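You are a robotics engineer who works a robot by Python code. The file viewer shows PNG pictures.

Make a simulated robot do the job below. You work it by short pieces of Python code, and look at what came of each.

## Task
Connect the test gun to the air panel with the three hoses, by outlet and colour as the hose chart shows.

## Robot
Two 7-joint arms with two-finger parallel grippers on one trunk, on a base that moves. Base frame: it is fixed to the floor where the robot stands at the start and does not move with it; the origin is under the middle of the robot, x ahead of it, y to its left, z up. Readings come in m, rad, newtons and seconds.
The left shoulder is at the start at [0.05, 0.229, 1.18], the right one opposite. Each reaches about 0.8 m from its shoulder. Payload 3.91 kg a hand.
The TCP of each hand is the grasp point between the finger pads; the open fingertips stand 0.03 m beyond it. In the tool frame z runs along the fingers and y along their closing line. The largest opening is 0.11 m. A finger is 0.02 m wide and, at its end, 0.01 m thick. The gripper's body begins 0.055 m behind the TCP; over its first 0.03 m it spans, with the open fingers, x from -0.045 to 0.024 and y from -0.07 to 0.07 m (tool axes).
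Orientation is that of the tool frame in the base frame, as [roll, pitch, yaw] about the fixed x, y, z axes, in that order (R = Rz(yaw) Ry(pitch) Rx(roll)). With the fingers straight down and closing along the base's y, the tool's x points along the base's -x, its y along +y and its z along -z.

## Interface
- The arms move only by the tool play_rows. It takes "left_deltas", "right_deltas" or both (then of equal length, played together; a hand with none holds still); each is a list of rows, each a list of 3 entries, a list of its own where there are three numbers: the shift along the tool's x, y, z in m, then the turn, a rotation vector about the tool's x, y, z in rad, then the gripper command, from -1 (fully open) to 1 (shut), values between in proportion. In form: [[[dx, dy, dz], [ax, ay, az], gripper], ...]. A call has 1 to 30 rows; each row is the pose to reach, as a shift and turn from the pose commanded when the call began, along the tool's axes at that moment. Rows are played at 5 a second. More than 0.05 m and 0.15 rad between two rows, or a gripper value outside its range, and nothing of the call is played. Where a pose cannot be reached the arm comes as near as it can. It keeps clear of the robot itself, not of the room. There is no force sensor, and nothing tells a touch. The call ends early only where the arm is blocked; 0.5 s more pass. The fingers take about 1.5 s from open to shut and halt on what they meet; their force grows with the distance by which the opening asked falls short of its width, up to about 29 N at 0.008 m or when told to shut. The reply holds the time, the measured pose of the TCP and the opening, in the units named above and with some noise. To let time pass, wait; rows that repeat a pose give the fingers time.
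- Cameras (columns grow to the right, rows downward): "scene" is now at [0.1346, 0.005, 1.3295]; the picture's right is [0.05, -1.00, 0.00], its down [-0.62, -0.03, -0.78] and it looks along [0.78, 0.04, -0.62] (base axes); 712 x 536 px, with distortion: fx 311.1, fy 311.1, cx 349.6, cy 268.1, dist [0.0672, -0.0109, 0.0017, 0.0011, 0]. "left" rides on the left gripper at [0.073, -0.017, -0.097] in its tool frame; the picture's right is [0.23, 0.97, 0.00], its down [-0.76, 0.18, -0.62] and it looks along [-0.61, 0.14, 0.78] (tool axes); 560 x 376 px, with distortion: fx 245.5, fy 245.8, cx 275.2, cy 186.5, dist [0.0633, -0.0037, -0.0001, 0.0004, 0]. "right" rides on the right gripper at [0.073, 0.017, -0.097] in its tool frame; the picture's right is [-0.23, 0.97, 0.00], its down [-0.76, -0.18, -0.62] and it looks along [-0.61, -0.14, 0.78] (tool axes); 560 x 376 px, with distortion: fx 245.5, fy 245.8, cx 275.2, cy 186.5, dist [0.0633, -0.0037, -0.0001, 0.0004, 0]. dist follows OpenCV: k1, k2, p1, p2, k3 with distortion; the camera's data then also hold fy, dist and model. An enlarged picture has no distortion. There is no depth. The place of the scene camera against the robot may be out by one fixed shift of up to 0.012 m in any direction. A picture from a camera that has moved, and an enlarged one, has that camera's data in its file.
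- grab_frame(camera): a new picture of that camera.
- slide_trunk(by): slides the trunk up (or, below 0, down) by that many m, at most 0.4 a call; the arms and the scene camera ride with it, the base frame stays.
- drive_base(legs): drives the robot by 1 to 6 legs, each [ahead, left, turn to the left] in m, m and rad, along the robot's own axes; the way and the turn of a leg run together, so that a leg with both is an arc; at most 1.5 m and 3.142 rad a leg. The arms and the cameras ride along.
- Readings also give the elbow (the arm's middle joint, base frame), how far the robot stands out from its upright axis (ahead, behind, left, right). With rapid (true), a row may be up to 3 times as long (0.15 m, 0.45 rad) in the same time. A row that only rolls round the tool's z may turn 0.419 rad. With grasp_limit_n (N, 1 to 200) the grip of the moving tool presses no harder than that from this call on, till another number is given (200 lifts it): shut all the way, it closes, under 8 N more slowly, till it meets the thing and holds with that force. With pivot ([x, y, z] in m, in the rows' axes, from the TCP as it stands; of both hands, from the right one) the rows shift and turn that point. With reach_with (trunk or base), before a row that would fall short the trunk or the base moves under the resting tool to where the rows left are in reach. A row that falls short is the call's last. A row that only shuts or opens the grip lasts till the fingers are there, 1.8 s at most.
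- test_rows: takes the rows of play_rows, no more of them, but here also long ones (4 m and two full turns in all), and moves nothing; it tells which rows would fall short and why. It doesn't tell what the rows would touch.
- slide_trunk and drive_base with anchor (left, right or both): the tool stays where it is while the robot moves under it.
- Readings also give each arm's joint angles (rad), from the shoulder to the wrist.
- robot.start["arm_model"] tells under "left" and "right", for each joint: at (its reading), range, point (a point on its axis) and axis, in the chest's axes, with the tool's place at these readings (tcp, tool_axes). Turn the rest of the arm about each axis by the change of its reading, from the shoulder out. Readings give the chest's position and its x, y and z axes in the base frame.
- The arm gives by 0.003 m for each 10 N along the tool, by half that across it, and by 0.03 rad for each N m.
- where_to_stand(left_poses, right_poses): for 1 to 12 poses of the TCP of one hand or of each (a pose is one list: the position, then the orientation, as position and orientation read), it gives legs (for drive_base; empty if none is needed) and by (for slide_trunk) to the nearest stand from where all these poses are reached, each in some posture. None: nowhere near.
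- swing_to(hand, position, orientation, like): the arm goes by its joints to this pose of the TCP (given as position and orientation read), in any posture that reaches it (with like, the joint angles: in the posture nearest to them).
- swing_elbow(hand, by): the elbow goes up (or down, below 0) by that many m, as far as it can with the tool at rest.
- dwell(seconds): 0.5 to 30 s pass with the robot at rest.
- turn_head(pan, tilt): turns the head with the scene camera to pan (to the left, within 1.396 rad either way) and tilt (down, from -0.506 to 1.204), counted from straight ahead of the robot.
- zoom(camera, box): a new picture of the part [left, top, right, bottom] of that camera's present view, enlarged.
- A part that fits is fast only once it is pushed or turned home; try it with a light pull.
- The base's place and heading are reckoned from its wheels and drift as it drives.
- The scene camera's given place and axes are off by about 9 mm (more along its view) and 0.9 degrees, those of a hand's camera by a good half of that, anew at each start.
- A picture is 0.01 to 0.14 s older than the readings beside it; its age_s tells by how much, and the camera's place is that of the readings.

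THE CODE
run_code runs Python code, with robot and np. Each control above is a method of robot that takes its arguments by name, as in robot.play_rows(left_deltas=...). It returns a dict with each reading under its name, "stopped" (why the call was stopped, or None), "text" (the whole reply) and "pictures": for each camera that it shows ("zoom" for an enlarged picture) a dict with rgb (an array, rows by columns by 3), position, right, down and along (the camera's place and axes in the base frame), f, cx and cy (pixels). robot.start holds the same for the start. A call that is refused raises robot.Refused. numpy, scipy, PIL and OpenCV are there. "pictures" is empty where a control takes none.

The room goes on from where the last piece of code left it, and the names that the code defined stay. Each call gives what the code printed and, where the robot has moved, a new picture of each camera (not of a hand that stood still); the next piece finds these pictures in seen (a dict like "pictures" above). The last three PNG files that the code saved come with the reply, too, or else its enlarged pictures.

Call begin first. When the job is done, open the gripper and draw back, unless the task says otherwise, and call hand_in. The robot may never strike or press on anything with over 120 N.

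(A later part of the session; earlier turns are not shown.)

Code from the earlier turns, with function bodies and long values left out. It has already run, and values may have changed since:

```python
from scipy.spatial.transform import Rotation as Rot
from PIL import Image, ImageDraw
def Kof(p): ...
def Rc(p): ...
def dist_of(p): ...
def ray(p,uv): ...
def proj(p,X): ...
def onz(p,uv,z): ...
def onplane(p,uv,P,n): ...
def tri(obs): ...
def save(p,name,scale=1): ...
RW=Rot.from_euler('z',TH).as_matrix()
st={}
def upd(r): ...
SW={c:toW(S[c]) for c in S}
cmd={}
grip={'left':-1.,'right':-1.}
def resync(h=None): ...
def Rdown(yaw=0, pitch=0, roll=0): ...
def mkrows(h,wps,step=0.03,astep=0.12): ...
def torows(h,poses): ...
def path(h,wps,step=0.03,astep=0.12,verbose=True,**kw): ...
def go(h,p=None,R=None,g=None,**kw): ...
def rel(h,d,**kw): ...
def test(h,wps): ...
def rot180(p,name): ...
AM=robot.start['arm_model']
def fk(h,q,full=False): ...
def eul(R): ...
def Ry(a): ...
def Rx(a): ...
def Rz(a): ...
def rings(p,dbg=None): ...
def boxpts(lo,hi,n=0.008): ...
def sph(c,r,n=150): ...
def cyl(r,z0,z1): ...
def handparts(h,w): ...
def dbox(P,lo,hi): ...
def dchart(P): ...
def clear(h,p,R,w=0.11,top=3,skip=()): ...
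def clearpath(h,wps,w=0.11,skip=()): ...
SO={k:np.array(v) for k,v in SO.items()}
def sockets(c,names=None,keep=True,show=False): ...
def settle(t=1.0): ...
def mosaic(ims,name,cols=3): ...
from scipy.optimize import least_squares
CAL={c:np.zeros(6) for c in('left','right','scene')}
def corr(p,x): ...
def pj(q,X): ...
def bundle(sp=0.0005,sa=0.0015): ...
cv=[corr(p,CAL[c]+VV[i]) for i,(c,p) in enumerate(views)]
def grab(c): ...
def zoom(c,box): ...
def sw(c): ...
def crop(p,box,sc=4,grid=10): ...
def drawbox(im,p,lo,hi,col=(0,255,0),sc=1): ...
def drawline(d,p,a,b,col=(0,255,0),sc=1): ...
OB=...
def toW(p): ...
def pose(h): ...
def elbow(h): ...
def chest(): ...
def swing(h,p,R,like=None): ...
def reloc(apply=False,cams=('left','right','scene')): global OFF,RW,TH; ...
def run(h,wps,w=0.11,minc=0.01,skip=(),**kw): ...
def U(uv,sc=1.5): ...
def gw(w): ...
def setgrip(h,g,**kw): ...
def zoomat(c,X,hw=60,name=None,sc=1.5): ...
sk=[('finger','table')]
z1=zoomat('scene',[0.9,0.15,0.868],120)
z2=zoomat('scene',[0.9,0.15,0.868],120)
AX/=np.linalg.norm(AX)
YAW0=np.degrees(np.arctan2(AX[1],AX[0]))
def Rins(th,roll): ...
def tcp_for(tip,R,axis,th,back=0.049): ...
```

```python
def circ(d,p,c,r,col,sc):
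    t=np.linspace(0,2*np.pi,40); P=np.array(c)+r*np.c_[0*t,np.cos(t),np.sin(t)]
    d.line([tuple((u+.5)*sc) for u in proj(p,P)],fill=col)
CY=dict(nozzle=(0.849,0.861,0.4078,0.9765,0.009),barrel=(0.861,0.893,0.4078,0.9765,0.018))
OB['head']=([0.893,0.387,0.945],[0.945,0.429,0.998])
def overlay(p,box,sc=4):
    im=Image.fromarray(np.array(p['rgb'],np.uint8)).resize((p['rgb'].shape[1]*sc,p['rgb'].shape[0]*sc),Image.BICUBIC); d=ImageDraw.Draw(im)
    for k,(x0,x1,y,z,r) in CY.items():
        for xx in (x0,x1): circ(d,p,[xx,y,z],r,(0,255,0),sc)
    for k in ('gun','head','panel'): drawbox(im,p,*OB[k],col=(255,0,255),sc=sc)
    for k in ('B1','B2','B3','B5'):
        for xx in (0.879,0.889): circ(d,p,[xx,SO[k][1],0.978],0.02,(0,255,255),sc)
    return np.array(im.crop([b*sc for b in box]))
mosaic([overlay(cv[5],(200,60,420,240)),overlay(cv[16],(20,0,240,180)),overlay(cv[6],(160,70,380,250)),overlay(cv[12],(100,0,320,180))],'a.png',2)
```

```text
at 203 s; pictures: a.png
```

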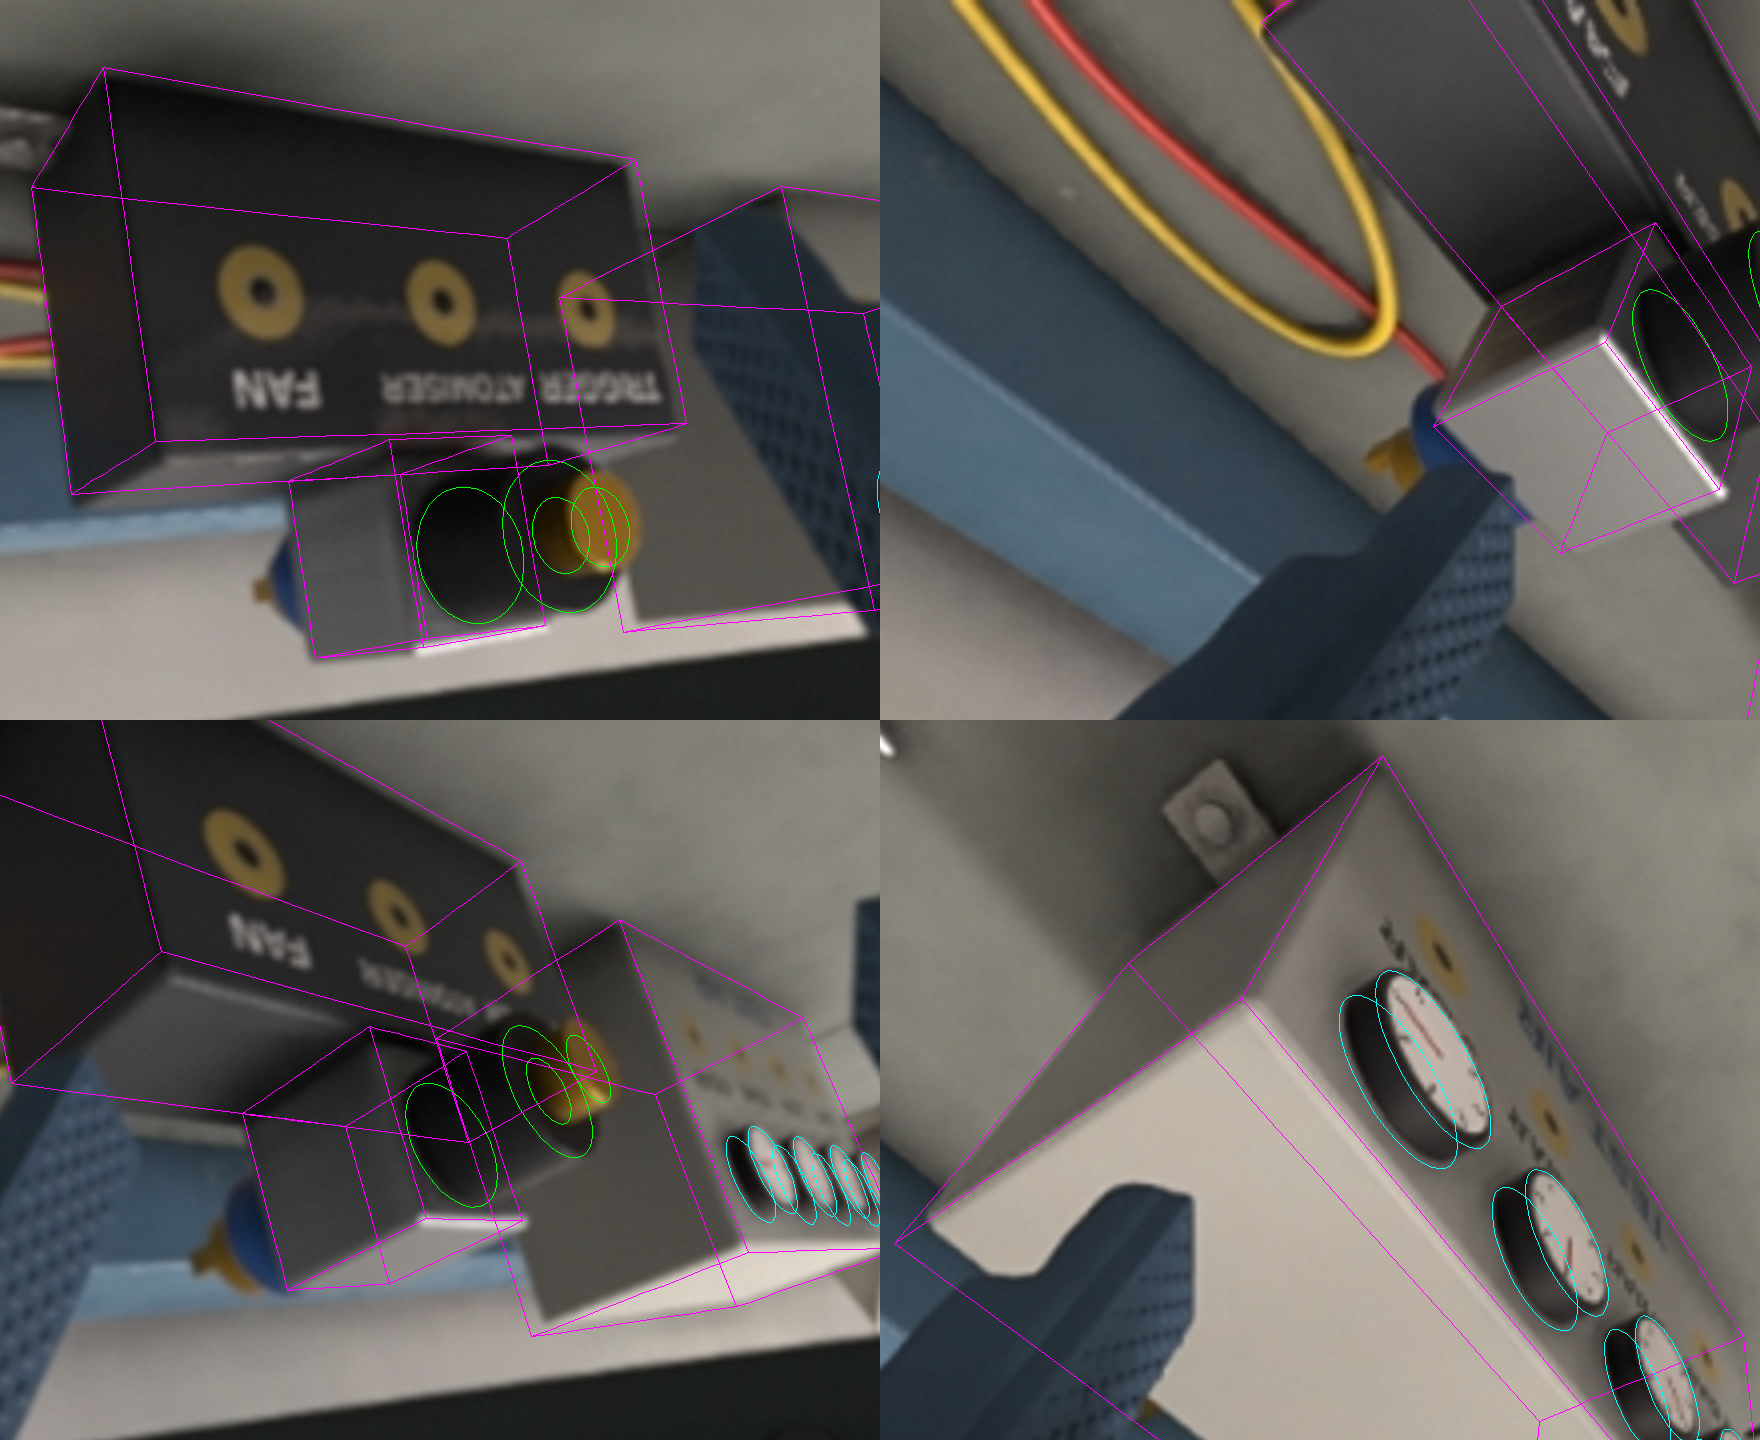

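```python
CY=dict(nozzle=(0.849,0.861,0.4078,0.976,0.011),barrel=(0.861,0.893,0.4078,0.976,0.020))
for k in ('B1','B2','B3','B5'): CY['g'+k]=(0.8785,0.889,SO[k][1],0.978,0.0205)
for k in ('nozzle','barrel','gauge'): OB.pop(k,None)
OB['rear']=([0.945,0.387,0.955],[1.0,0.429,0.998]); OB['gun']=([0.8865,0.32,0.86],[0.94,0.495,0.946])
def dcyl(P,x0,x1,y,z,r):
    q=np.c_[np.maximum(x0-P[:,0],P[:,0]-x1),np.hypot(P[:,1]-y,P[:,2]-z)-r]; return np.linalg.norm(np.maximum(q,0),axis=1)+np.minimum(q.max(1),0)
_hp={}
def hp(h,w):
    if (h,w) not in _hp:
        d=handparts(h,w); d['wrist']=np.vstack([cyl(.034,-.145,-.11),cyl(.03,-.175,-.145)]); _hp[(h,w)]=d
    return _hp[(h,w)]
def dall(n,P,skip=()):
    out=[]
    for o,(lo,hi) in OB.items():
        if (n,o) not in skip: out.append((round(float(dbox(P,lo,hi).min()),4),n,o))
    for o,c in CY.items(): out.append((round(float(dcyl(P,*c).min()),4),n,o))
    out.append((round(float(dchart(P).min()),4),n,'chart')); return out
def clear(h,p,R,w=0.11,top=3,skip=()):
    out=[]
    for n,Q in hp(h,w).items(): out+=dall(n,Q@R.T+p,skip)
    out+=dall('ball',sph(p-0.19*R[:,2],0.032))
    return sorted(out)[:top]
def armpts(h,q):
    c,Rch=chest(); p,R,pts,axs=fk(h,q,True); pts=pts@Rch.T+c; axs=axs@Rch.T
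    def tube(a,b,r0,r1,n=14):
        u=(b-a)/np.linalg.norm(b-a); e1=np.cross(u,[0.1,0.2,1]); e1/=np.linalg.norm(e1); e2=np.cross(u,e1); t=np.linspace(0,2*np.pi,20,endpoint=False)
        return np.vstack([a+(b-a)*s+(r0+(r1-r0)*s)*(np.outer(np.cos(t),e1)+np.outer(np.sin(t),e2)) for s in np.linspace(0,1,n)])
    w=pts[5]; return dict(wj=np.vstack([tube(w-axs[5]*.036,w+axs[5]*.036,.031,.031,8),tube(w-axs[5]*.046,w+axs[5]*.046,.02,.02,2)]),fore=tube(w+axs[4]*0 ,pts[4],.026,.043,25),elb=np.vstack([tube(pts[4],pts[3],.045,.05),sph(pts[3],.065)])),pts
def armclear(h,q=None,top=2):
    q=st[h+'_joint angles'] if q is None else q
    A,pts=armpts(h,q); out=[]
    for n,P in A.items(): out+=dall(n,P)
    return sorted(out)[:top]
def ik(h,p,R,q0=None,ez=None):
    c,Rch=chest(); q0=np.array(st[h+'_joint angles'] if q0 is None else q0,float); rg=np.array(AM[h]['range'])
    def res(q):
        pp,RR,pts,_=fk(h,q,True); r=np.r_[(Rch@pp+c-p)*100,Rot.from_matrix(R.T@Rch@RR).as_rotvec()*20,(q-q0)*0.02]
        return r if ez is None else np.r_[r,((Rch@pts[3]+c)[2]-ez)*3]
    s=least_squares(res,np.clip(q0,rg[:,0]+1e-3,rg[:,1]-1e-3),bounds=(rg[:,0],rg[:,1])); return s.x,np.linalg.norm(s.fun[:6]),Rch@fk(h,s.x,True)[2][3]+c
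BACK=0.053
skf=[('finger','panel'),('finger','gun')]
def evalins(k,h,th,ro,ez):
    R=Rins(th,ro); out=[]
    for off,w in ((0.03,0.024),(-0.004,0.014)):
        p=tcp_for(SO[k]+AX*off,R,AX,th,BACK); q,e,el=ik(h,p,R,ez=ez); out+=[clear(h,p,R,w,1,skf)[0],armclear(h,q,1)[0]]
    print(k,h,th,ro,'ez %.2f'%el[2],'e %.2f'%e,out,np.round(q,1))
for th in (12,17,22):
    for ro in (-15,-25,-35): evalins('TRG','left',th,ro,1.3)
for ro in (-15,-25): evalins('TRG','right',17,ro,1.3)
for th in (30,35,40):
    for ro in (30,45): evalins('TRG','right',th,ro,1.2)
for th in (14,17,20):
    for ez in (1.25,1.35): evalins('B5','left',th,0,ez); evalins('B2','left',th,0,ez)
for ro in (50,60): evalins('ATO','right',17,ro,1.15)
```

```text
TRG left 12 -15 ez 1.30 e 0.00 [(0.0128, 'body', 'barrel'), (0.0543, 'wj', 'chart'), (0.0151, 'cam', 'chart'), (0.0222, 'wj', 'chart')] [ 1.7  0.5 -2.3  1.8  1.3 -0.6  1.4]
TRG left 12 -25 ez 1.30 e 0.00 [(0.0201, 'body', 'panel'), (0.0542, 'wj', 'chart'), (0.017, 'cam', 'chart'), (0.0193, 'wj', 'chart')] [ 1.7  0.6 -2.3  1.8  1.4 -0.4  1.3]
TRG left 12 -35 ez 1.30 e 0.00 [(0.0075, 'box', 'panel'), (0.0522, 'fore', 'chart'), (0.0208, 'cam', 'chart'), (0.0231, 'wj', 'chart')] [ 1.7  0.6 -2.4  1.7  2.  -0.1  0.7]
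TRG left 17 -15 ez 1.30 e 0.00 [(0.0144, 'body', 'barrel'), (0.0369, 'wj', 'chart'), (0.0108, 'cam', 'chart'), (0.0063, 'wj', 'chart')] [ 1.7  0.5 -2.3  1.8  1.1 -0.6  1.6]
TRG left 17 -25 ez 1.30 e 0.00 [(0.0267, 'body', 'panel'), (0.0347, 'wj', 'chart'), (0.0125, 'cam', 'chart'), (0.0024, 'wj', 'chart')] [ 1.7  0.6 -2.4  1.8  1.  -0.4  1.7]
TRG left 17 -35 ez 1.30 e 0.00 [(0.0175, 'box', 'panel'), (0.0387, 'wj', 'chart'), (0.0158, 'cam', 'chart'), (0.0058, 'wj', 'chart')] [ 1.7  0.6 -2.4  1.8  0.9 -0.1  1.8]
TRG left 22 -15 ez 1.30 e 0.00 [(0.0169, 'body', 'barrel'), (0.0179, 'wj', 'chart'), (0.0018, 'ball', 'chart'), (-0.0016, 'wj', 'chart')] [ 1.7  0.5 -2.3  1.9  0.8 -0.6  1.9]
TRG left 22 -25 ez 1.30 e 0.00 [(0.0289, 'finger', 'barrel'), (0.0169, 'wj', 'chart'), (0.0019, 'ball', 'chart'), (-0.003, 'wj', 'chart')] [ 1.7  0.6 -2.4  1.9  0.7 -0.4  2. ]
TRG left 22 -35 ez 1.30 e 0.00 [(0.0265, 'box', 'panel'), (0.0235, 'fore', 'chart'), (0.0063, 'ball', 'chart'), (-0.0013, 'fore', 'chart')] [ 1.7  0.6 -2.5  1.9  0.1 -0.2  2.6]
TRG right 17 -15 ez 1.27 e 0.01 [(0.0144, 'body', 'barrel'), (0.0364, 'wj', 'chart'), (0.0157, 'cam', 'chart'), (0.0065, 'wj', 'chart')] [ 1.6 -0.4 -2.3  1.1  1.6 -1.2  1.5]
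TRG right 17 -25 ez 1.18 e 0.08 [(0.0267, 'body', 'panel'), (0.0054, 'fore', 'chart'), (0.0188, 'ball', 'chart'), (0.0004, 'wj', 'chart')] [ 1.2 -0.4 -1.8  0.8  1.  -1.6  1.3]
TRG right 30 30 ez 1.20 e 0.00 [(0.0061, 'body', 'nozzle'), (0.038, 'wj', 'chart'), (0.0059, 'cam', 'chart'), (0.0213, 'wj', 'chart')] [ 1.3  0.2 -2.   1.7  0.5 -0.8  2.2]
TRG right 30 45 ez 1.20 e 0.00 [(0.0057, 'box', 'nozzle'), (0.0698, 'wj', 'chart'), (0.0103, 'cam', 'chart'), (0.0543, 'wj', 'chart')] [ 1.3  0.3 -2.1  1.7  0.1 -0.6  2.6]
TRG right 35 30 ez 1.20 e 0.00 [(0.011, 'box', 'nozzle'), (0.0273, 'wj', 'chart'), (0.0048, 'cam', 'chart'), (0.0076, 'wj', 'chart')] [ 1.3  0.2 -2.   1.7  0.3 -0.9  2.3]
TRG right 35 45 ez 1.20 e 0.00 [(0.01, 'box', 'nozzle'), (0.055, 'wj', 'chart'), (0.008, 'cam', 'chart'), (0.0429, 'wj', 'chart')] [ 1.3  0.2 -2.1  1.7 -0.  -0.7  2.8]
TRG right 40 30 ez 1.20 e 0.00 [(0.0165, 'box', 'nozzle'), (0.0109, 'wj', 'chart'), (0.005, 'cam', 'chart'), (0.0009, 'wj', 'chart')] [ 1.3  0.1 -2.1  1.7  0.2 -1.   2.5]
TRG right 40 45 ez 1.20 e 0.00 [(0.0159, 'box', 'nozzle'), (0.0414, 'wj', 'chart'), (0.0071, 'cam', 'chart'), (0.0334, 'wj', 'chart')] [ 1.3  0.2 -2.2  1.7 -0.1 -0.9  2.9]
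B5 left 14 0 ez 1.25 e 0.00 [(0.0022, 'box', 'panel'), (0.0434, 'fore', 'chart'), (0.0148, 'cam', 'chart'), (0.0165, 'wj', 'chart')] [ 1.4  0.9 -1.9  1.8  1.1 -1.   1.1]
B2 left 14 0 ez 1.25 e 0.00 [(0.0015, 'box', 'panel'), (0.0346, 'fore', 'chart'), (0.0156, 'cam', 'chart'), (0.0201, 'wj', 'chart')] [ 1.4  1.1 -1.9  1.7  1.2 -0.9  0.7]
B5 left 14 0 ez 1.34 e 0.00 [(0.0022, 'box', 'panel'), (0.0489, 'wj', 'chart'), (0.0148, 'cam', 'chart'), (0.017, 'wj', 'chart')] [ 1.9  0.6 -2.6  1.8  1.3 -0.6  1.3]
B2 left 14 0 ez 1.32 e 0.00 [(0.0015, 'box', 'panel'), (0.0528, 'wj', 'chart'), (0.0156, 'cam', 'chart'), (0.0192, 'wj', 'chart')] [ 1.9  0.9 -2.6  1.7  1.4 -0.6  0.9]
B5 left 17 0 ez 1.25 e 0.00 [(0.0079, 'box', 'panel'), (0.037, 'fore', 'chart'), (0.0123, 'cam', 'chart'), (0.0056, 'wj', 'chart')] [ 1.4  0.9 -2.   1.9  1.  -1.   1.2]
B2 left 17 0 ez 1.25 e 0.00 [(0.0071, 'box', 'panel'), (0.0289, 'fore', 'chart'), (0.013, 'cam', 'chart'), (0.0087, 'wj', 'chart')] [ 1.4  1.2 -1.9  1.8  1.1 -0.9  0.8]
B5 left 17 0 ez 1.34 e 0.00 [(0.0079, 'box', 'panel'), (0.0381, 'wj', 'chart'), (0.0123, 'cam', 'chart'), (0.0071, 'wj', 'chart')] [ 1.9  0.7 -2.6  1.9  1.1 -0.6  1.4]
B2 left 17 0 ez 1.32 e 0.00 [(0.0071, 'box', 'panel'), (0.0406, 'wj', 'chart'), (0.013, 'cam', 'chart'), (0.0069, 'wj', 'chart')] [ 1.9  1.  -2.6  1.8  1.3 -0.6  1. ]
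B5 left 20 0 ez 1.25 e 0.00 [(0.0136, 'box', 'panel'), (0.0262, 'wj', 'chart'), (0.0102, 'cam', 'chart'), (-0.0015, 'wj', 'chart')] [ 1.4  0.9 -2.   1.9  0.9 -1.   1.2]
B2 left 20 0 ez 1.25 e 0.00 [(0.0128, 'box', 'panel'), (0.0224, 'fore', 'chart'), (0.0109, 'cam', 'chart'), (-0.0025, 'wj', 'chart')] [ 1.4  1.2 -1.9  1.8  1.1 -0.9  0.9]
B5 left 20 0 ez 1.34 e 0.00 [(0.0136, 'box', 'panel'), (0.0278, 'wj', 'chart'), (0.0102, 'cam', 'chart'), (-0.0018, 'wj', 'chart')] [ 1.9  0.7 -2.6  1.9  1.  -0.7  1.5]
B2 left 20 0 ez 1.32 e 0.00 [(0.0128, 'box', 'panel'), (0.0282, 'wj', 'chart'), (0.0109, 'cam', 'chart'), (-0.0021, 'wj', 'chart')] [ 1.9  1.  -2.6  1.8  1.1 -0.6  1.1]
ATO right 17 50 ez 1.15 e 0.00 [(0.0019, 'finger', 'barrel'), (0.1086, 'wj', 'gun'), (0.0248, 'finger', 'nozzle'), (0.1267, 'wj', 'gun')] [ 1.1  0.6 -1.7  1.7  1.  -0.3  1.4]
ATO right 17 60 ez 1.15 e 0.00 [(0.0083, 'finger', 'barrel'), (0.1034, 'wj', 'table'), (0.024, 'body', 'table'), (0.1076, 'wj', 'table')] [ 1.1  0.6 -1.8  1.6  1.7 -0.1  0.8]
at 203 s; pictures: none, as the robot has not moved
```

```python
ZP=0.869
def plug_on_table(p,tip,rear,sc=1):
    a=onz(p,U(tip,sc),ZP); b=onz(p,U(rear,sc),ZP); u=(a-b)/np.linalg.norm(a-b)
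    print('tip',a,'rear',b,'len %.4f'%np.linalg.norm(a-b),'yaw %.1f'%np.degrees(np.arctan2(u[1],u[0]))); return (a+b)/2+u*0.03,u
rn=plug_on_table(z2,(973-712,256),(1050-712,301)); rf=plug_on_table(z2,(1027-712,183),(1095-712,229))
s0=corr(SW['scene'],CAL['scene'])
print('legfoot',onz(s0,(425,501),0),onz(s0,(449,513),0),onz(s0,(198,421),0))
print('legtop',onplane(s0,(468,372),[0.56,0,0],[1,0,0]))
y0=list(st['chest position'])
for dy in (0,-0.08,-0.14):
    st['chest position']=(np.array(y0)+RW@np.array([0,dy,0])).tolist()
    for tip,u in (rn,):
        R=Rdown(np.degrees(np.arctan2(u[1],u[0])),15); p=tcp_for(tip,R,u,15,0.054); q,e,el=ik('left',p,R,ez=1.25); print(dy,'e',round(e,3),q,el,armclear('left',q))
    evalins('B2','left',15,0,1.28); evalins('TRG','left',15,-22,1.28); evalins('ATO','right',15,62,1.15)
st['chest position']=y0
```

```text
tip [0.9053 0.2215 0.869 ] rear [0.8734 0.174  0.869 ] len 0.0572 yaw 56.2
tip [0.9766 0.1726 0.869 ] rear [0.9378 0.1305 0.869 ] len 0.0572 yaw 47.3
legfoot [ 0.5472 -0.1076  0.    ] [ 0.5391 -0.1876  0.    ] [0.5515 0.8292 0.    ]
legtop [ 0.56   -0.0937  0.7437]
0 e 6.152 [ 1.1145 -0.4014 -1.5732  0.6677  0.928  -1.2857  2.131 ] [0.6603 0.4581 1.1617] [(0.0037, 'elb', 'chart'), (0.0285, 'fore', 'chart')]
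B2 left 15 0 ez 1.28 e 0.00 [(0.0033, 'box', 'panel'), (0.0427, 'fore', 'chart'), (0.0147, 'cam', 'chart'), (0.0161, 'wj', 'chart')] [ 1.6  1.1 -2.2  1.8  1.2 -0.8  0.8]
TRG left 15 -22 ez 1.28 e 0.00 [(0.0227, 'body', 'barrel'), (0.0422, 'wj', 'chart'), (0.0134, 'cam', 'chart'), (0.0093, 'wj', 'chart')] [ 1.6  0.6 -2.2  1.8  1.2 -0.5  1.5]
ATO right 15 62 ez 1.15 e 0.00 [(0.0093, 'finger', 'barrel'), (0.0972, 'wj', 'table'), (0.0212, 'body', 'table'), (0.0971, 'wj', 'table')] [ 1.1  0.6 -1.8  1.6  2.5 -0.1 -0. ]
-0.08 e 1.366 [ 1.1291 -0.4014 -1.5839  0.5452  0.9697 -1.3755  2.0276] [0.662  0.3781 1.1652] [(0.0339, 'elb', 'chart'), (0.0947, 'fore', 'chart')]
B2 left 15 0 ez 1.28 e 0.00 [(0.0033, 'box', 'panel'), (0.0393, 'fore', 'chart'), (0.0147, 'cam', 'chart'), (0.0192, 'wj', 'chart')] [ 1.6  1.2 -2.2  1.6  1.4 -0.8  0.5]
TRG left 15 -22 ez 1.28 e 0.00 [(0.0227, 'body', 'barrel'), (0.0429, 'fore', 'chart'), (0.0134, 'cam', 'chart'), (0.0089, 'wj', 'chart')] [ 1.6  0.8 -2.2  1.8  1.4 -0.5  1.1]
ATO right 15 62 ez 1.15 e 0.00 [(0.0093, 'finger', 'barrel'), (0.0971, 'wj', 'table'), (0.0212, 'body', 'table'), (0.114, 'wj', 'table')] [ 1.1  0.3 -1.8  1.4  1.2 -0.   1.4]
-0.14 e 0.001 [ 1.4974 -0.4014 -2.5159  0.7686  1.9979 -1.043   2.0978] [0.69   0.3257 1.2473] [(0.1166, 'elb', 'chart'), (0.1525, 'fore', 'chart')]
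B2 left 15 0 ez 1.28 e 0.00 [(0.0033, 'box', 'panel'), (0.0384, 'fore', 'chart'), (0.0147, 'cam', 'chart'), (0.0219, 'fore', 'chart')] [ 1.6  1.3 -2.2  1.5  1.6 -0.7  0.2]
TRG left 15 -22 ez 1.28 e 0.00 [(0.0227, 'body', 'barrel'), (0.0376, 'fore', 'chart'), (0.0134, 'cam', 'chart'), (0.0115, 'wj', 'chart')] [ 1.6  1.  -2.2  1.8  1.6 -0.5  0.8]
ATO right 15 62 ez 1.14 e 0.00 [(0.0093, 'finger', 'barrel'), (0.0972, 'wj', 'table'), (0.0212, 'body', 'table'), (0.1011, 'wj', 'table')] [ 1.1  0.2 -1.9  1.3  0.5 -0.1  2.1]
at 203 s; pictures: none, as the robot has not moved
```

```python
for dy in (0,-0.08):
    st['chest position']=(np.array(y0)+RW@np.array([0,dy,0])).tolist()
    for G in ([0.80,0.30],[0.80,0.25],[0.74,0.28],[0.70,0.22],[0.62,0.22]):
        for yaw in (-30,0,45,90):
            R=Rdown(yaw,15); u=Rz(yaw)[:,0]; p=tcp_for(np.r_[G,ZP],R,u,15,0); q,e,el=ik('left',p,R,q0=[1.5,0.3,-1.9,1.5,1.4,-1,1.2+np.radians(yaw)],ez=1.25); print(dy,G,yaw,'e',round(e,2),np.round(q,1),np.round(el,2),armclear('left',q,1),clear('left',p,R,0.03,1,sk))
st['chest position']=y0
```

```text
0 [0.8, 0.3] -30 e 0.0 [ 1.5 -0.  -2.2  1.5  1.3 -0.8  1.2] [0.72 0.57 1.25] [(0.0181, 'fore', 'chart')] [(0.0385, 'body', 'barrel')]
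0 [0.8, 0.3] 0 e 0.0 [ 1.5 -0.1 -2.2  1.4  1.3 -1.   1.7] [0.72 0.55 1.25] [(0.0261, 'fore', 'chart')] [(0.0572, 'body', 'nozzle')]
0 [0.8, 0.3] 45 e 0.0 [ 1.5 -0.3 -2.2  1.2  1.5 -1.1  2.3] [0.7  0.5  1.25] [(0.0469, 'fore', 'chart')] [(0.0631, 'box', 'gun')]
0 [0.8, 0.3] 90 e 0.0 [ 1.5 -0.4 -2.4  0.9  1.9 -1.2  2.8] [0.69 0.47 1.25] [(0.0639, 'fore', 'chart')] [(0.0256, 'body', 'gun')]
0 [0.8, 0.25] -30 e 0.0 [ 1.5 -0.2 -2.2  1.3  1.4 -0.8  1.1] [0.71 0.52 1.25] [(0.038, 'fore', 'chart')] [(0.0514, 'body', 'gun')]
0 [0.8, 0.25] 0 e 0.0 [ 1.5 -0.3 -2.2  1.2  1.4 -1.   1.7] [0.7  0.49 1.25] [(0.0488, 'fore', 'chart')] [(0.0803, 'box', 'gun')]
0 [0.8, 0.25] 45 e 0.01 [ 1.4 -0.4 -2.2  1.   1.5 -1.2  2.2] [0.68 0.46 1.23] [(0.0481, 'elb', 'chart')] [(0.0805, 'body', 'table')]
0 [0.8, 0.25] 90 e 0.69 [ 1.1 -0.4 -1.6  0.7  1.  -1.6  2.7] [0.66 0.46 1.16] [(0.0038, 'elb', 'chart')] [(0.0703, 'body', 'gun')]
0 [0.74, 0.28] -30 e 0.0 [ 1.5 -0.1 -2.2  1.6  1.1 -0.9  1.4] [0.72 0.55 1.25] [(0.0164, 'fore', 'chart')] [(0.0773, 'body', 'chart')]
0 [0.74, 0.28] 0 e 0.0 [ 1.5 -0.2 -2.2  1.5  1.2 -1.   1.9] [0.71 0.53 1.25] [(0.0313, 'fore', 'chart')] [(0.0755, 'body', 'chart')]
0 [0.74, 0.28] 45 e 0.0 [ 1.5 -0.3 -2.2  1.3  1.5 -1.2  2.5] [0.7  0.49 1.25] [(0.0514, 'fore', 'chart')] [(0.0805, 'body', 'table')]
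0 [0.74, 0.28] 90 e 0.04 [ 1.1 -0.2 -1.8  1.1  1.2 -1.6  3. ] [0.68 0.51 1.16] [(-0.0021, 'elb', 'chart')] [(0.0805, 'body', 'table')]
0 [0.7, 0.22] -30 e 0.0 [ 1.5 -0.3 -2.2  1.5  1.2 -0.9  1.5] [0.7  0.49 1.25] [(0.0519, 'fore', 'chart')] [(0.0805, 'body', 'table')]
0 [0.7, 0.22] 0 e 0.0 [ 1.5 -0.4 -2.2  1.4  1.3 -1.   2. ] [0.69 0.46 1.25] [(0.0658, 'elb', 'chart')] [(0.0805, 'body', 'table')]
0 [0.7, 0.22] 45 e 0.02 [ 1.3 -0.4 -2.   1.2  1.2 -1.4  2.5] [0.67 0.46 1.19] [(0.0321, 'elb', 'chart')] [(0.0805, 'body', 'table')]
0 [0.7, 0.22] 90 e 0.26 [ 1.  -0.4 -1.6  1.   1.  -1.7  3. ] [0.64 0.46 1.13] [(0.0117, 'elb', 'chart')] [(0.0805, 'body', 'table')]
0 [0.62, 0.22] -30 e 0.0 [ 1.5 -0.4 -2.2  1.7  1.1 -1.   1.8] [0.69 0.46 1.25] [(0.0688, 'elb', 'chart')] [(0.0805, 'body', 'table')]
0 [0.62, 0.22] 0 e 0.01 [ 1.4 -0.4 -2.1  1.6  1.1 -1.3  2.2] [0.68 0.46 1.21] [(0.0547, 'elb', 'chart')] [(0.0805, 'body', 'table')]
0 [0.62, 0.22] 45 e 0.03 [ 1.1 -0.4 -1.9  1.4  1.1 -1.6  2.7] [0.66 0.46 1.16] [(0.016, 'elb', 'chart')] [(0.0805, 'body', 'table')]
0 [0.62, 0.22] 90 e 0.02 [ 0.6 -0.4 -1.4  1.2  0.5 -2.   3. ] [0.57 0.46 1.06] [(0.0392, 'elb', 'chart')] [(0.0805, 'body', 'table')]
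-0.08 [0.8, 0.3] -30 e 0.0 [ 1.5  0.2 -2.2  1.7  1.1 -0.8  1.2] [0.72 0.57 1.25] [(0.0169, 'fore', 'chart')] [(0.0385, 'body', 'barrel')]
-0.08 [0.8, 0.3] 0 e 0.0 [ 1.5  0.1 -2.2  1.6  1.1 -1.   1.7] [0.72 0.55 1.25] [(0.0253, 'fore', 'chart')] [(0.0572, 'body', 'nozzle')]
-0.08 [0.8, 0.3] 45 e 0.0 [ 1.5  0.  -2.2  1.5  1.3 -1.1  2.4] [0.72 0.5  1.25] [(0.0477, 'fore', 'chart')] [(0.0631, 'box', 'gun')]
-0.08 [0.8, 0.3] 90 e 0.0 [ 1.5 -0.1 -2.2  1.2  1.6 -1.2  2.9] [0.72 0.48 1.25] [(0.0646, 'fore', 'chart')] [(0.0256, 'body', 'gun')]
-0.08 [0.8, 0.25] -30 e 0.0 [ 1.5  0.1 -2.2  1.5  1.2 -0.8  1.2] [0.72 0.52 1.25] [(0.0373, 'fore', 'chart')] [(0.0514, 'body', 'gun')]
-0.08 [0.8, 0.25] 0 e 0.0 [ 1.5 -0.  -2.2  1.5  1.2 -1.   1.7] [0.72 0.5  1.25] [(0.0496, 'fore', 'chart')] [(0.0803, 'box', 'gun')]
-0.08 [0.8, 0.25] 45 e 0.0 [ 1.5 -0.2 -2.2  1.3  1.4 -1.1  2.4] [0.71 0.45 1.25] [(0.0691, 'elb', 'chart')] [(0.0805, 'body', 'table')]
-0.08 [0.8, 0.25] 90 e 0.0 [ 1.5 -0.3 -2.3  1.1  1.8 -1.2  2.9] [0.7  0.42 1.25] [(0.0825, 'elb', 'chart')] [(0.0703, 'body', 'gun')]
-0.08 [0.74, 0.28] -30 e 0.0 [ 1.5  0.2 -2.2  1.8  1.  -0.9  1.4] [0.72 0.55 1.25] [(0.0153, 'fore', 'chart')] [(0.0773, 'body', 'chart')]
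-0.08 [0.74, 0.28] 0 e 0.0 [ 1.5  0.1 -2.2  1.8  1.  -1.1  2. ] [0.72 0.52 1.25] [(0.0294, 'fore', 'chart')] [(0.0755, 'body', 'chart')]
-0.08 [0.74, 0.28] 45 e 0.0 [ 1.5 -0.  -2.2  1.6  1.3 -1.2  2.6] [0.72 0.49 1.25] [(0.0499, 'fore', 'chart')] [(0.0805, 'body', 'table')]
-0.08 [0.74, 0.28] 90 e 0.03 [ 1.1  0.1 -1.6  1.4  1.  -1.7  3. ] [0.68 0.51 1.13] [(-0.0026, 'elb', 'chart')] [(0.0805, 'body', 'table')]
-0.08 [0.7, 0.22] -30 e 0.0 [ 1.5 -0.1 -2.2  1.8  1.  -1.   1.6] [0.72 0.49 1.25] [(0.0486, 'fore', 'chart')] [(0.0805, 'body', 'table')]
-0.08 [0.7, 0.22] 0 e 0.0 [ 1.5 -0.1 -2.2  1.7  1.1 -1.1  2.1] [0.71 0.46 1.25] [(0.0633, 'elb', 'chart')] [(0.0805, 'body', 'table')]
-0.08 [0.7, 0.22] 45 e 0.0 [ 1.5 -0.3 -2.2  1.5  1.4 -1.2  2.7] [0.71 0.42 1.25] [(0.0813, 'elb', 'chart')] [(0.0805, 'body', 'table')]
-0.08 [0.7, 0.22] 90 e 0.03 [ 0.9 -0.1 -1.5  1.4  0.8 -1.8  3. ] [0.65 0.46 1.09] [(-0.003, 'elb', 'chart')] [(0.0805, 'body', 'table')]
-0.08 [0.62, 0.22] -30 e 0.0 [ 1.5 -0.2 -2.3  2.   0.9 -1.   1.9] [0.71 0.45 1.25] [(0.0649, 'elb', 'chart')] [(0.0805, 'body', 'table')]
-0.08 [0.62, 0.22] 0 e 0.0 [ 1.5 -0.3 -2.2  1.9  1.  -1.2  2.4] [0.7  0.42 1.25] [(0.0802, 'elb', 'chart')] [(0.0805, 'body', 'table')]
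-0.08 [0.62, 0.22] 45 e 0.0 [ 1.5 -0.3 -2.2  1.7  1.3 -1.2  3. ] [0.7  0.4  1.25] [(0.0916, 'elb', 'chart')] [(0.0805, 'body', 'table')]
-0.08 [0.62, 0.22] 90 e 0.98 [ 0.6 -0.1 -1.4  1.6  0.5 -2.   3. ] [0.58 0.46 1.03] [(0.0179, 'elb', 'chart')] [(0.0805, 'body', 'table')]
at 203 s; pictures: none, as the robot has not moved
```

```python
setgrip('right',-1)
run('right',[([0.77,0.30,1.10],Rx(20)@Rdown(20,15))])
run('left',[([0.79,0.73,1.2],Rdown(0,10))])
r=upd(robot.drive_base(legs=[[0.0,-0.07,0]])); print(r['stopped']); settle(); resync(); print(chest())
reloc(True)
```

```text
right width 0.1095
clear ((0.0637, 'finger', 'chart'), 15) every row is in reach
right at [0.7703 0.2994 1.0995] err [ 0.0003 -0.0006 -0.0005] aerr 0.006 w 0.1095 t 207.0
clear ((0.0996, 'finger', 'chart'), 4) every row is in reach
left at [0.789  0.7318 1.1983] err [-0.001   0.0018 -0.0017] aerr 0.005 w 0.1101 t 208.1
None
(array([0.3595, 0.3014, 1.2812]), array([[ 1.   ,  0.004,  0.   ],
       [-0.004,  1.   ,  0.   ],
       [ 0.   ,  0.   ,  1.   ]]))
left found ['B1', 'B2', 'B3', 'B5', 'TRG', 'ATO']
right found ['B2', 'B1', 'B5', 'B3', 'FAN', 'ATO']
scene found ['B2', 'B1', 'B5', 'B3', 'FAN', 'TRG']
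shift [-0.0002  0.0009  0.0005] res mm [('left', 'B1', [0.8, -0.4]), ('left', 'B2', [0.8, -0.3]), ('left', 'B3', [0.7, -0.3]), ('left', 'B5', [0.7, -0.2]), ('left', 'TRG', [0.6, 0.0]), ('left', 'ATO', [0.6, 0.1]), ('right', 'B2', [-2.4, -0.2]), ('right', 'B1', [-2.6, -0.2]), ('right', 'B5', [-1.8, -0.3]), ('right', 'B3', [-2.1, -0.3]), ('right', 'FAN', [-0.8, -0.4]), ('right', 'ATO', [-1.0, -0.4]), ('scene', 'B2', [-0.4, 0.3]), ('scene', 'B1', [-0.4, 0.3]), ('scene', 'B5', [-0.3, 0.2]), ('scene', 'B3', [-0.3, 0.3]), ('scene', 'FAN', [-0.2, 0.2]), ('scene', 'TRG', [-0.2, 0.2])]
at 211 s; pictures: scene, right, 335_zoom.png, 336_zoom.png, 337_zoom.png
```

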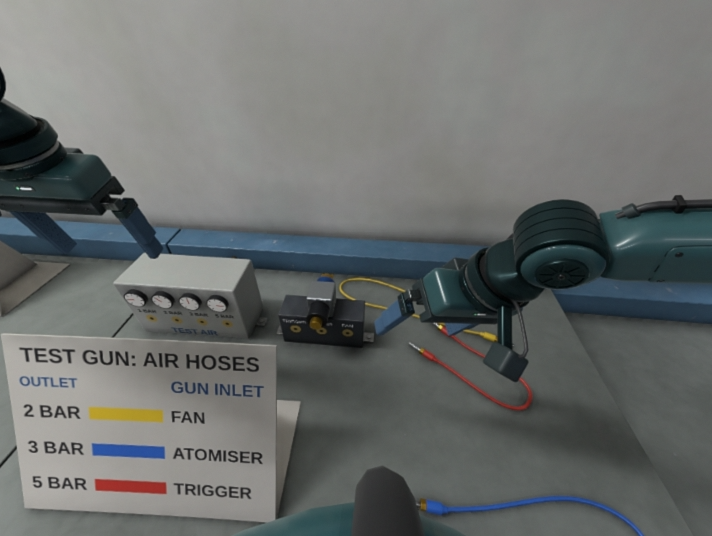

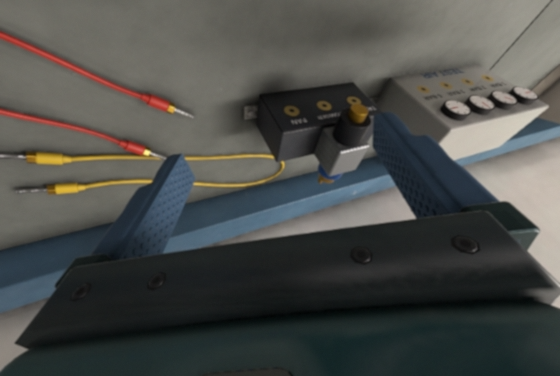

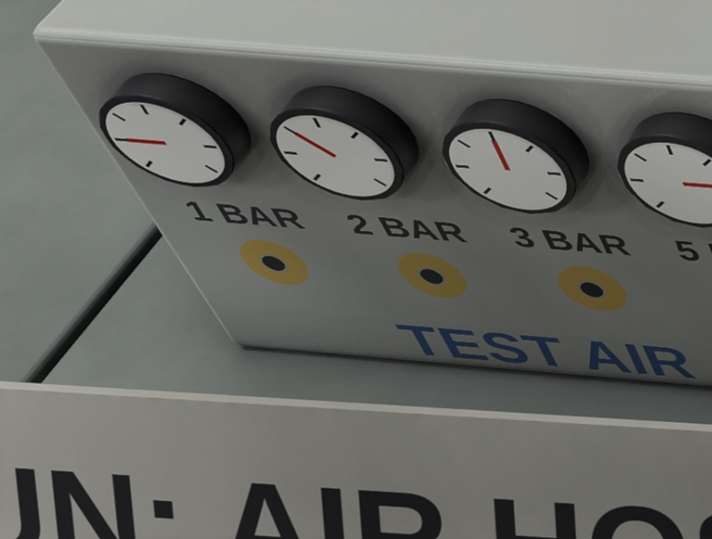

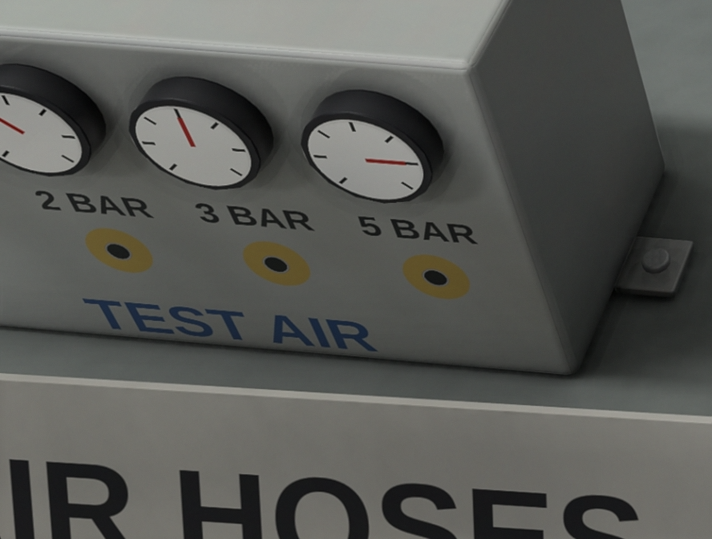

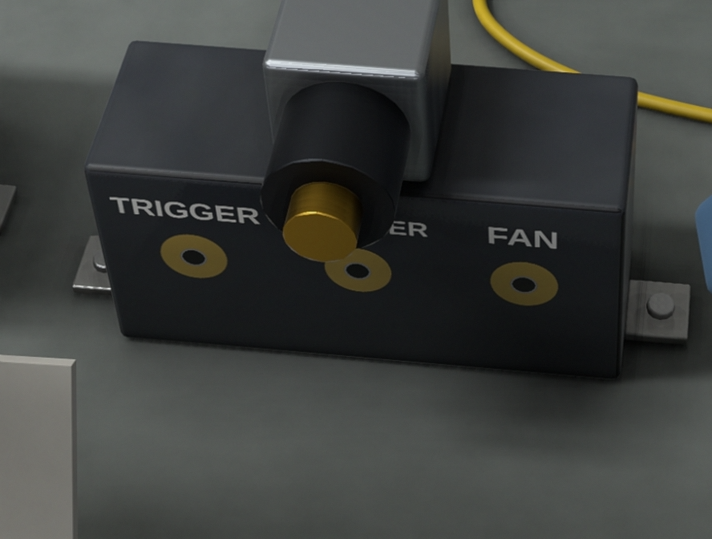

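```python
BACK=0.054
def drawplug(d,p,tip,u,sc,col=(0,255,0)):
    u=u/np.linalg.norm(u); v=np.cross(u,tip-p['position']); v/=np.linalg.norm(v); w=np.cross(u,v); t=np.linspace(0,2*np.pi,30)
    for s0,s1,r in((0.003,0.03,0.003),(0.03,0.06,0.007)):
        for sg in(1,-1): d.line([tuple((a+.5)*sc) for a in proj(p,[tip-u*s0+sg*r*v,tip-u*s1+sg*r*v])],fill=col)
    for s,r in((0.03,0.007),(0.06,0.007)):
        d.line([tuple((a+.5)*sc) for a in proj(p,tip-u*s+r*(np.outer(np.cos(t),v)+np.outer(np.sin(t),w)))],fill=col)
    c=tip-u*0.003; e=np.cross(v,c-p['position']); e/=np.linalg.norm(e)
    d.line([tuple((a+.5)*sc) for a in proj(p,c+0.003*(np.outer(np.cos(t),v)+np.outer(np.sin(t),e)))],fill=col)
def show(p,name=None,plug=None,socks=(),sc=1.5,gamma=1.0):
    a=np.array(p['rgb'],float); a=(255*(a/255)**gamma).astype(np.uint8)
    im=Image.fromarray(a).resize((int(a.shape[1]*sc),int(a.shape[0]*sc)),Image.LANCZOS); d=ImageDraw.Draw(im)
    if plug is not None: drawplug(d,p,plug[0],plug[1],sc)
    for k in socks:
        circ(d,p,SO[k],0.0105,(0,255,255),sc); circ(d,p,SO[k],0.0036,(0,255,255),sc)
    if name: im.save(name)
    return np.array(im)
def gpose(plug,th,back=None):
    tip,u=plug; R=Rdown(np.degrees(np.arctan2(u[1],u[0])),th)
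    return tcp_for(tip,R,u,th,BACK if back is None else back),R
def hover(h,plug,th,via=(),w=0.034,up=0.045,back=None):
    p,R=gpose(plug,th,back)
    if abs(grip[h]-gw(w))>0.01: setgrip(h,gw(w))
    run(h,list(via)+[(p+[0,0,up],R)],w=w); settle(0.7)
    print('arm',armclear(h),'q',st[h+'_joint angles'],'elbow',elbow(h))
    z=zoomat(h,plug[0]-plug[1]*0.035,90); show(z,'a.png',plug); return z
rn=(rn[0]-rn[1]*0.001,rn[1])
z=hover('right',rn,10,via=[([0.84,0.18,1.02],Rdown(50,10))],back=0.047)
```

```text
right width 0.0346
clear ((0.047, 'finger', 'table'), 19) every row is in reach
right at [0.8778 0.1815 0.9373] err [ 0.0009  0.0024 -0.002 ] aerr 0.006 w 0.0346 t 214.8
arm [(0.2068, 'wj', 'gun'), (0.226, 'wj', 'head')] q [1.504, 0.478, -2.0, 1.442, 1.574, -0.934, -0.01] elbow [ 0.6893 -0.058   1.2622]
at 215 s; pictures: scene, right, a.png
```

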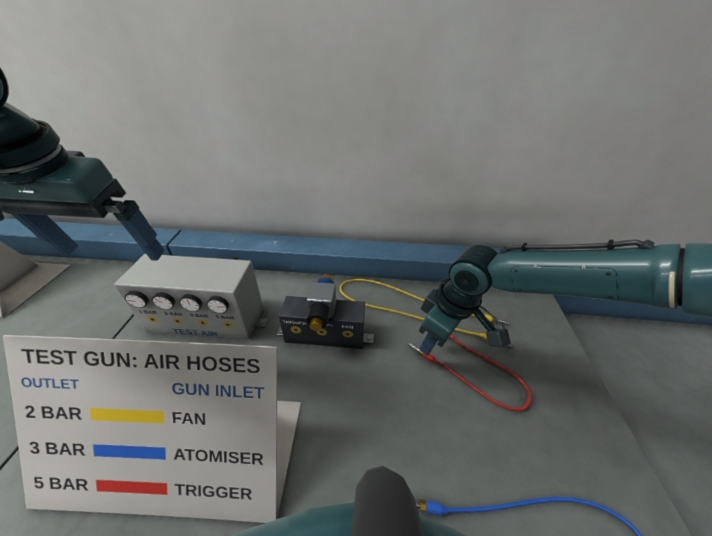

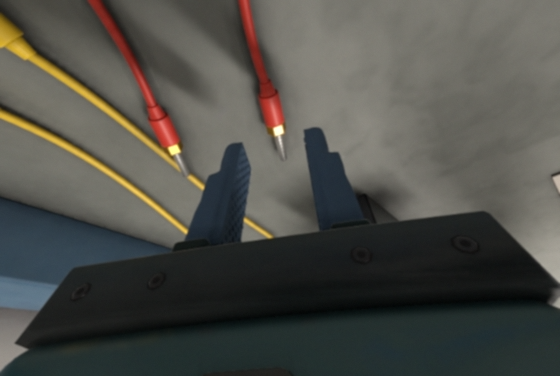

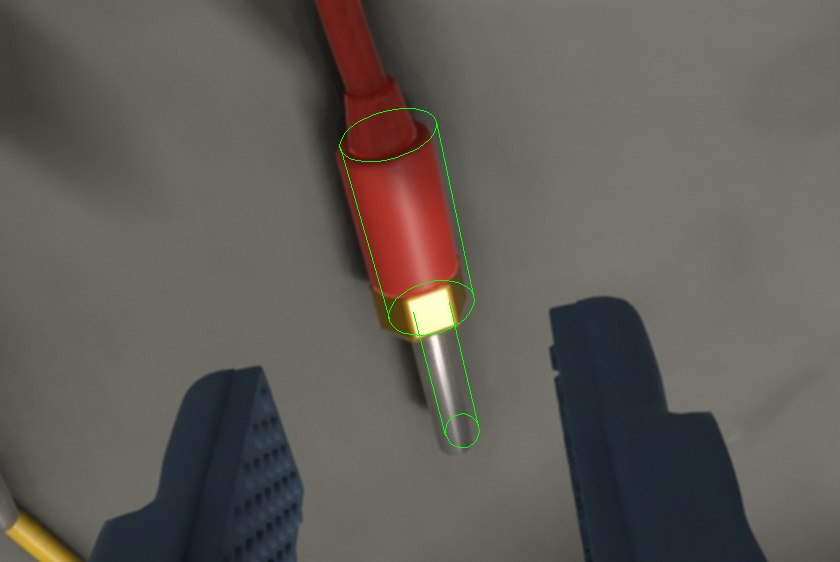

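```python
def plug_px(p,ball,rear,sc=1.5,z=None):
    z=ZP if z is None else z
    a=onz(p,U(ball,sc),z); b=onz(p,U(rear,sc),z); u=(a-b)/np.linalg.norm(a-b)
    tip=(a+b)/2+u*0.0315
    print('tip',tip,'len %.4f (0.057)'%np.linalg.norm(a-b),'yaw %.1f'%np.degrees(np.arctan2(u[1],u[0]))); return tip,u
def fine(h,p,R=None,n=2,tol=0.0005,step=0.004):
    # closes the loop on the measured pose
    for i in range(n):
        e=np.array(p)-pose(h)[0]
        if np.linalg.norm(e)<tol: break
        go(h,cmd[h][0]+e,R,step=step,verbose=False); settle(0.5)
    print('fine',pose(h)[0],pose(h)[0]-p)
def grasp(h,plug,th,back=None,dz=0.0,limit=200):
    p,R=gpose(plug,th,back); p=p+[0,0,dz]
    path(h,[(p+[0,0,0.012],R)],step=0.012,verbose=False); settle(0.5)
    e=p+[0,0,0.012]-pose(h)[0]
    go(h,p+e,R,step=0.004); settle(0.5); print('tcp',pose(h)[0],'want',p)
    z0=zoomat(h,plug[0]-plug[1]*0.035,90)
    setgrip(h,1,grasp_limit_n=limit)
    z1=zoomat(h,plug[0]-plug[1]*0.035,90); mosaic([show(z0,None,plug,sc=1),show(z1,None,plug,sc=1)],'a.png'); return z1
rn=plug_px(z,(455,438),(383,143))
z=grasp('right',rn,10,back=0.047)
```

```text
tip [0.9075 0.222  0.869 ] len 0.0573 (0.057) yaw 55.6
right at [0.881  0.1781 0.8946] err [ 0.0016 -0.0013 -0.0002] aerr 0.006 w 0.0346 t 217.7
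tcp [0.8808 0.1784 0.8948] want [0.8784 0.1796 0.8943]
right width 0.0136
at 220 s; pictures: scene, right, a.png
```

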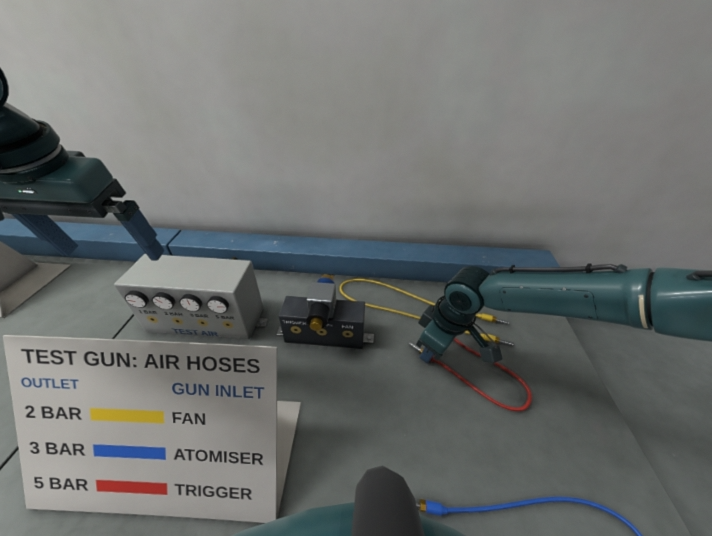

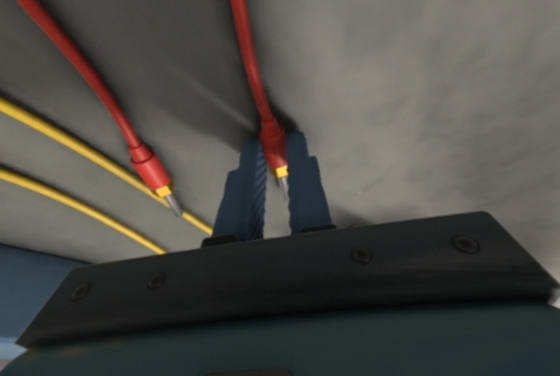

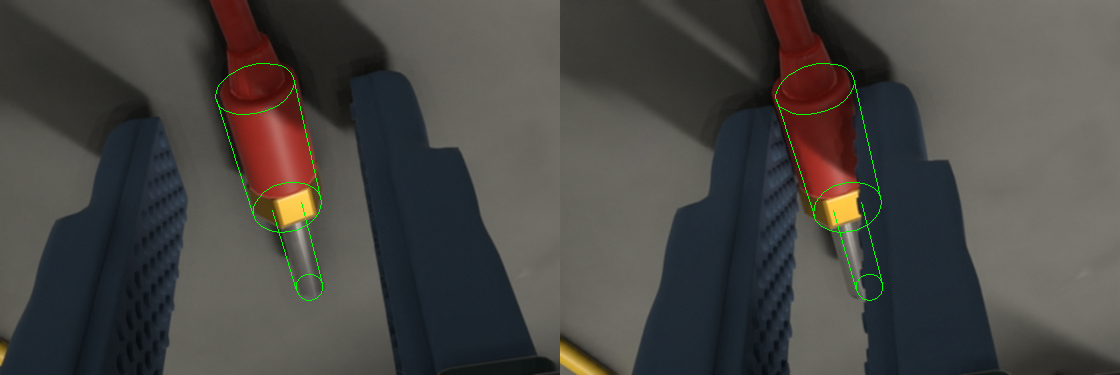

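```python
def place(h,tip,yaw,th,back,via=(),up=0.03):
    p0,R0=cmd[h]; u=Rz(yaw)[:,0]; p,R=gpose((np.r_[tip,ZP],u),th,back)
    run(h,[(p0+[0,0,up],R0)]+list(via)+[(p+[0,0,up],R),(p+[0,0,0.001],R)],w=0.014,skip=sk,step=0.012,astep=0.08); settle(0.5)
    z0=zoomat(h,np.r_[tip,ZP]-u*0.035,90)
    setgrip(h,gw(0.03)); rel(h,[0,0,0.045],step=0.015); settle(0.7)
    z=zoomat(h,np.r_[tip,ZP]-u*0.035,90); show(z,'a.png',(np.r_[tip,ZP],u)); return z
z=place('right',[0.82,0.28],25,10,0.047)
```

```text
clear ((0.0843, 'body', 'table'), 17) every row is in reach
right at [0.7728 0.2579 0.8951] err [-0.0006 -0.0004 -0.0002] aerr 0.003 w 0.0136 t 224.9
right width 0.0296
right at [0.7734 0.2594 0.9398] err [ 0.0001  0.0011 -0.0005] aerr 0.003 w 0.0296 t 227.6
at 228 s; pictures: scene, right, a.png
```

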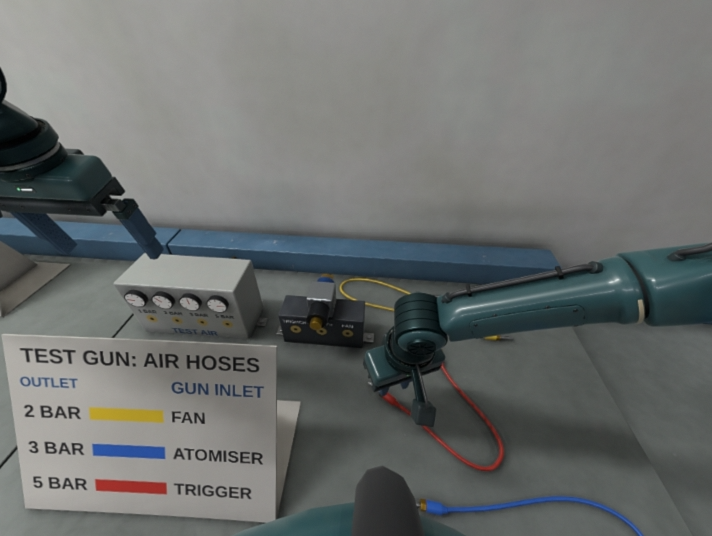

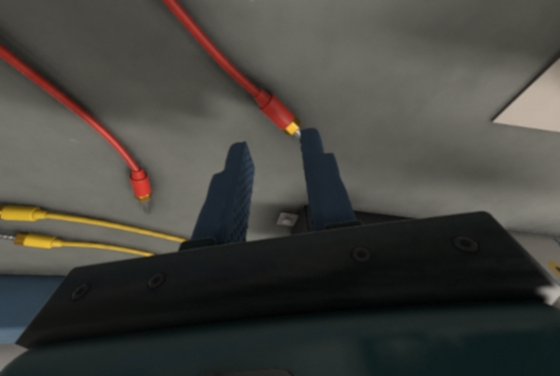

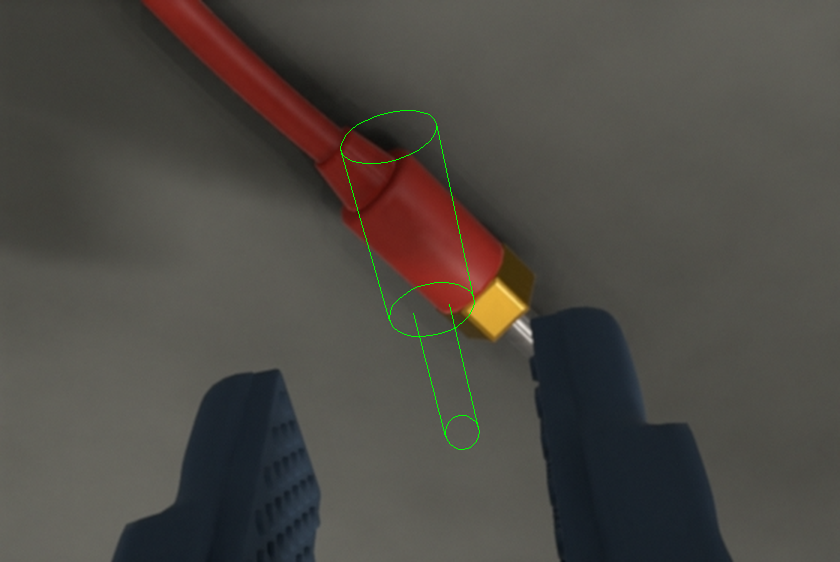

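```python
run('right',[([0.76,0.15,1.02],Rdown(25,10)),([0.72,-0.06,1.03],Rdown(50,25))],w=0.03); settle(0.5)
zs=zoomat('scene',[0.8,0.28,0.869],60,'b.png',1)
setgrip('left',gw(0.034))
run('left',[([0.82,0.5,1.17],Rdown(20,12)),([0.80,0.30,1.10],Rdown(40,15))],w=0.034); settle(0.5)
print('arm',armclear('left'),'q',st['left_joint angles'],'elbow',elbow('left'))
```

```text
clear ((0.0546, 'finger', 'table'), 0) every row is in reach
right at [ 0.7186 -0.06    1.0307] err [-0.0014  0.      0.0007] aerr 0.006 w 0.0296 t 231.4
left width 0.0335
clear ((0.0724, 'finger', 'chart'), 23) every row is in reach
left at [0.8035 0.2998 1.0981] err [ 0.0035 -0.0002 -0.0019] aerr 0.005 w 0.0335 t 236.8
arm [(0.1853, 'fore', 'chart'), (0.1904, 'elb', 'chart')] q [1.82, 0.157, -1.845, 1.679, 1.58, -1.466, 2.204] elbow [0.7093 0.5586 1.3542]
at 237 s; pictures: scene, right, left, b.png
```

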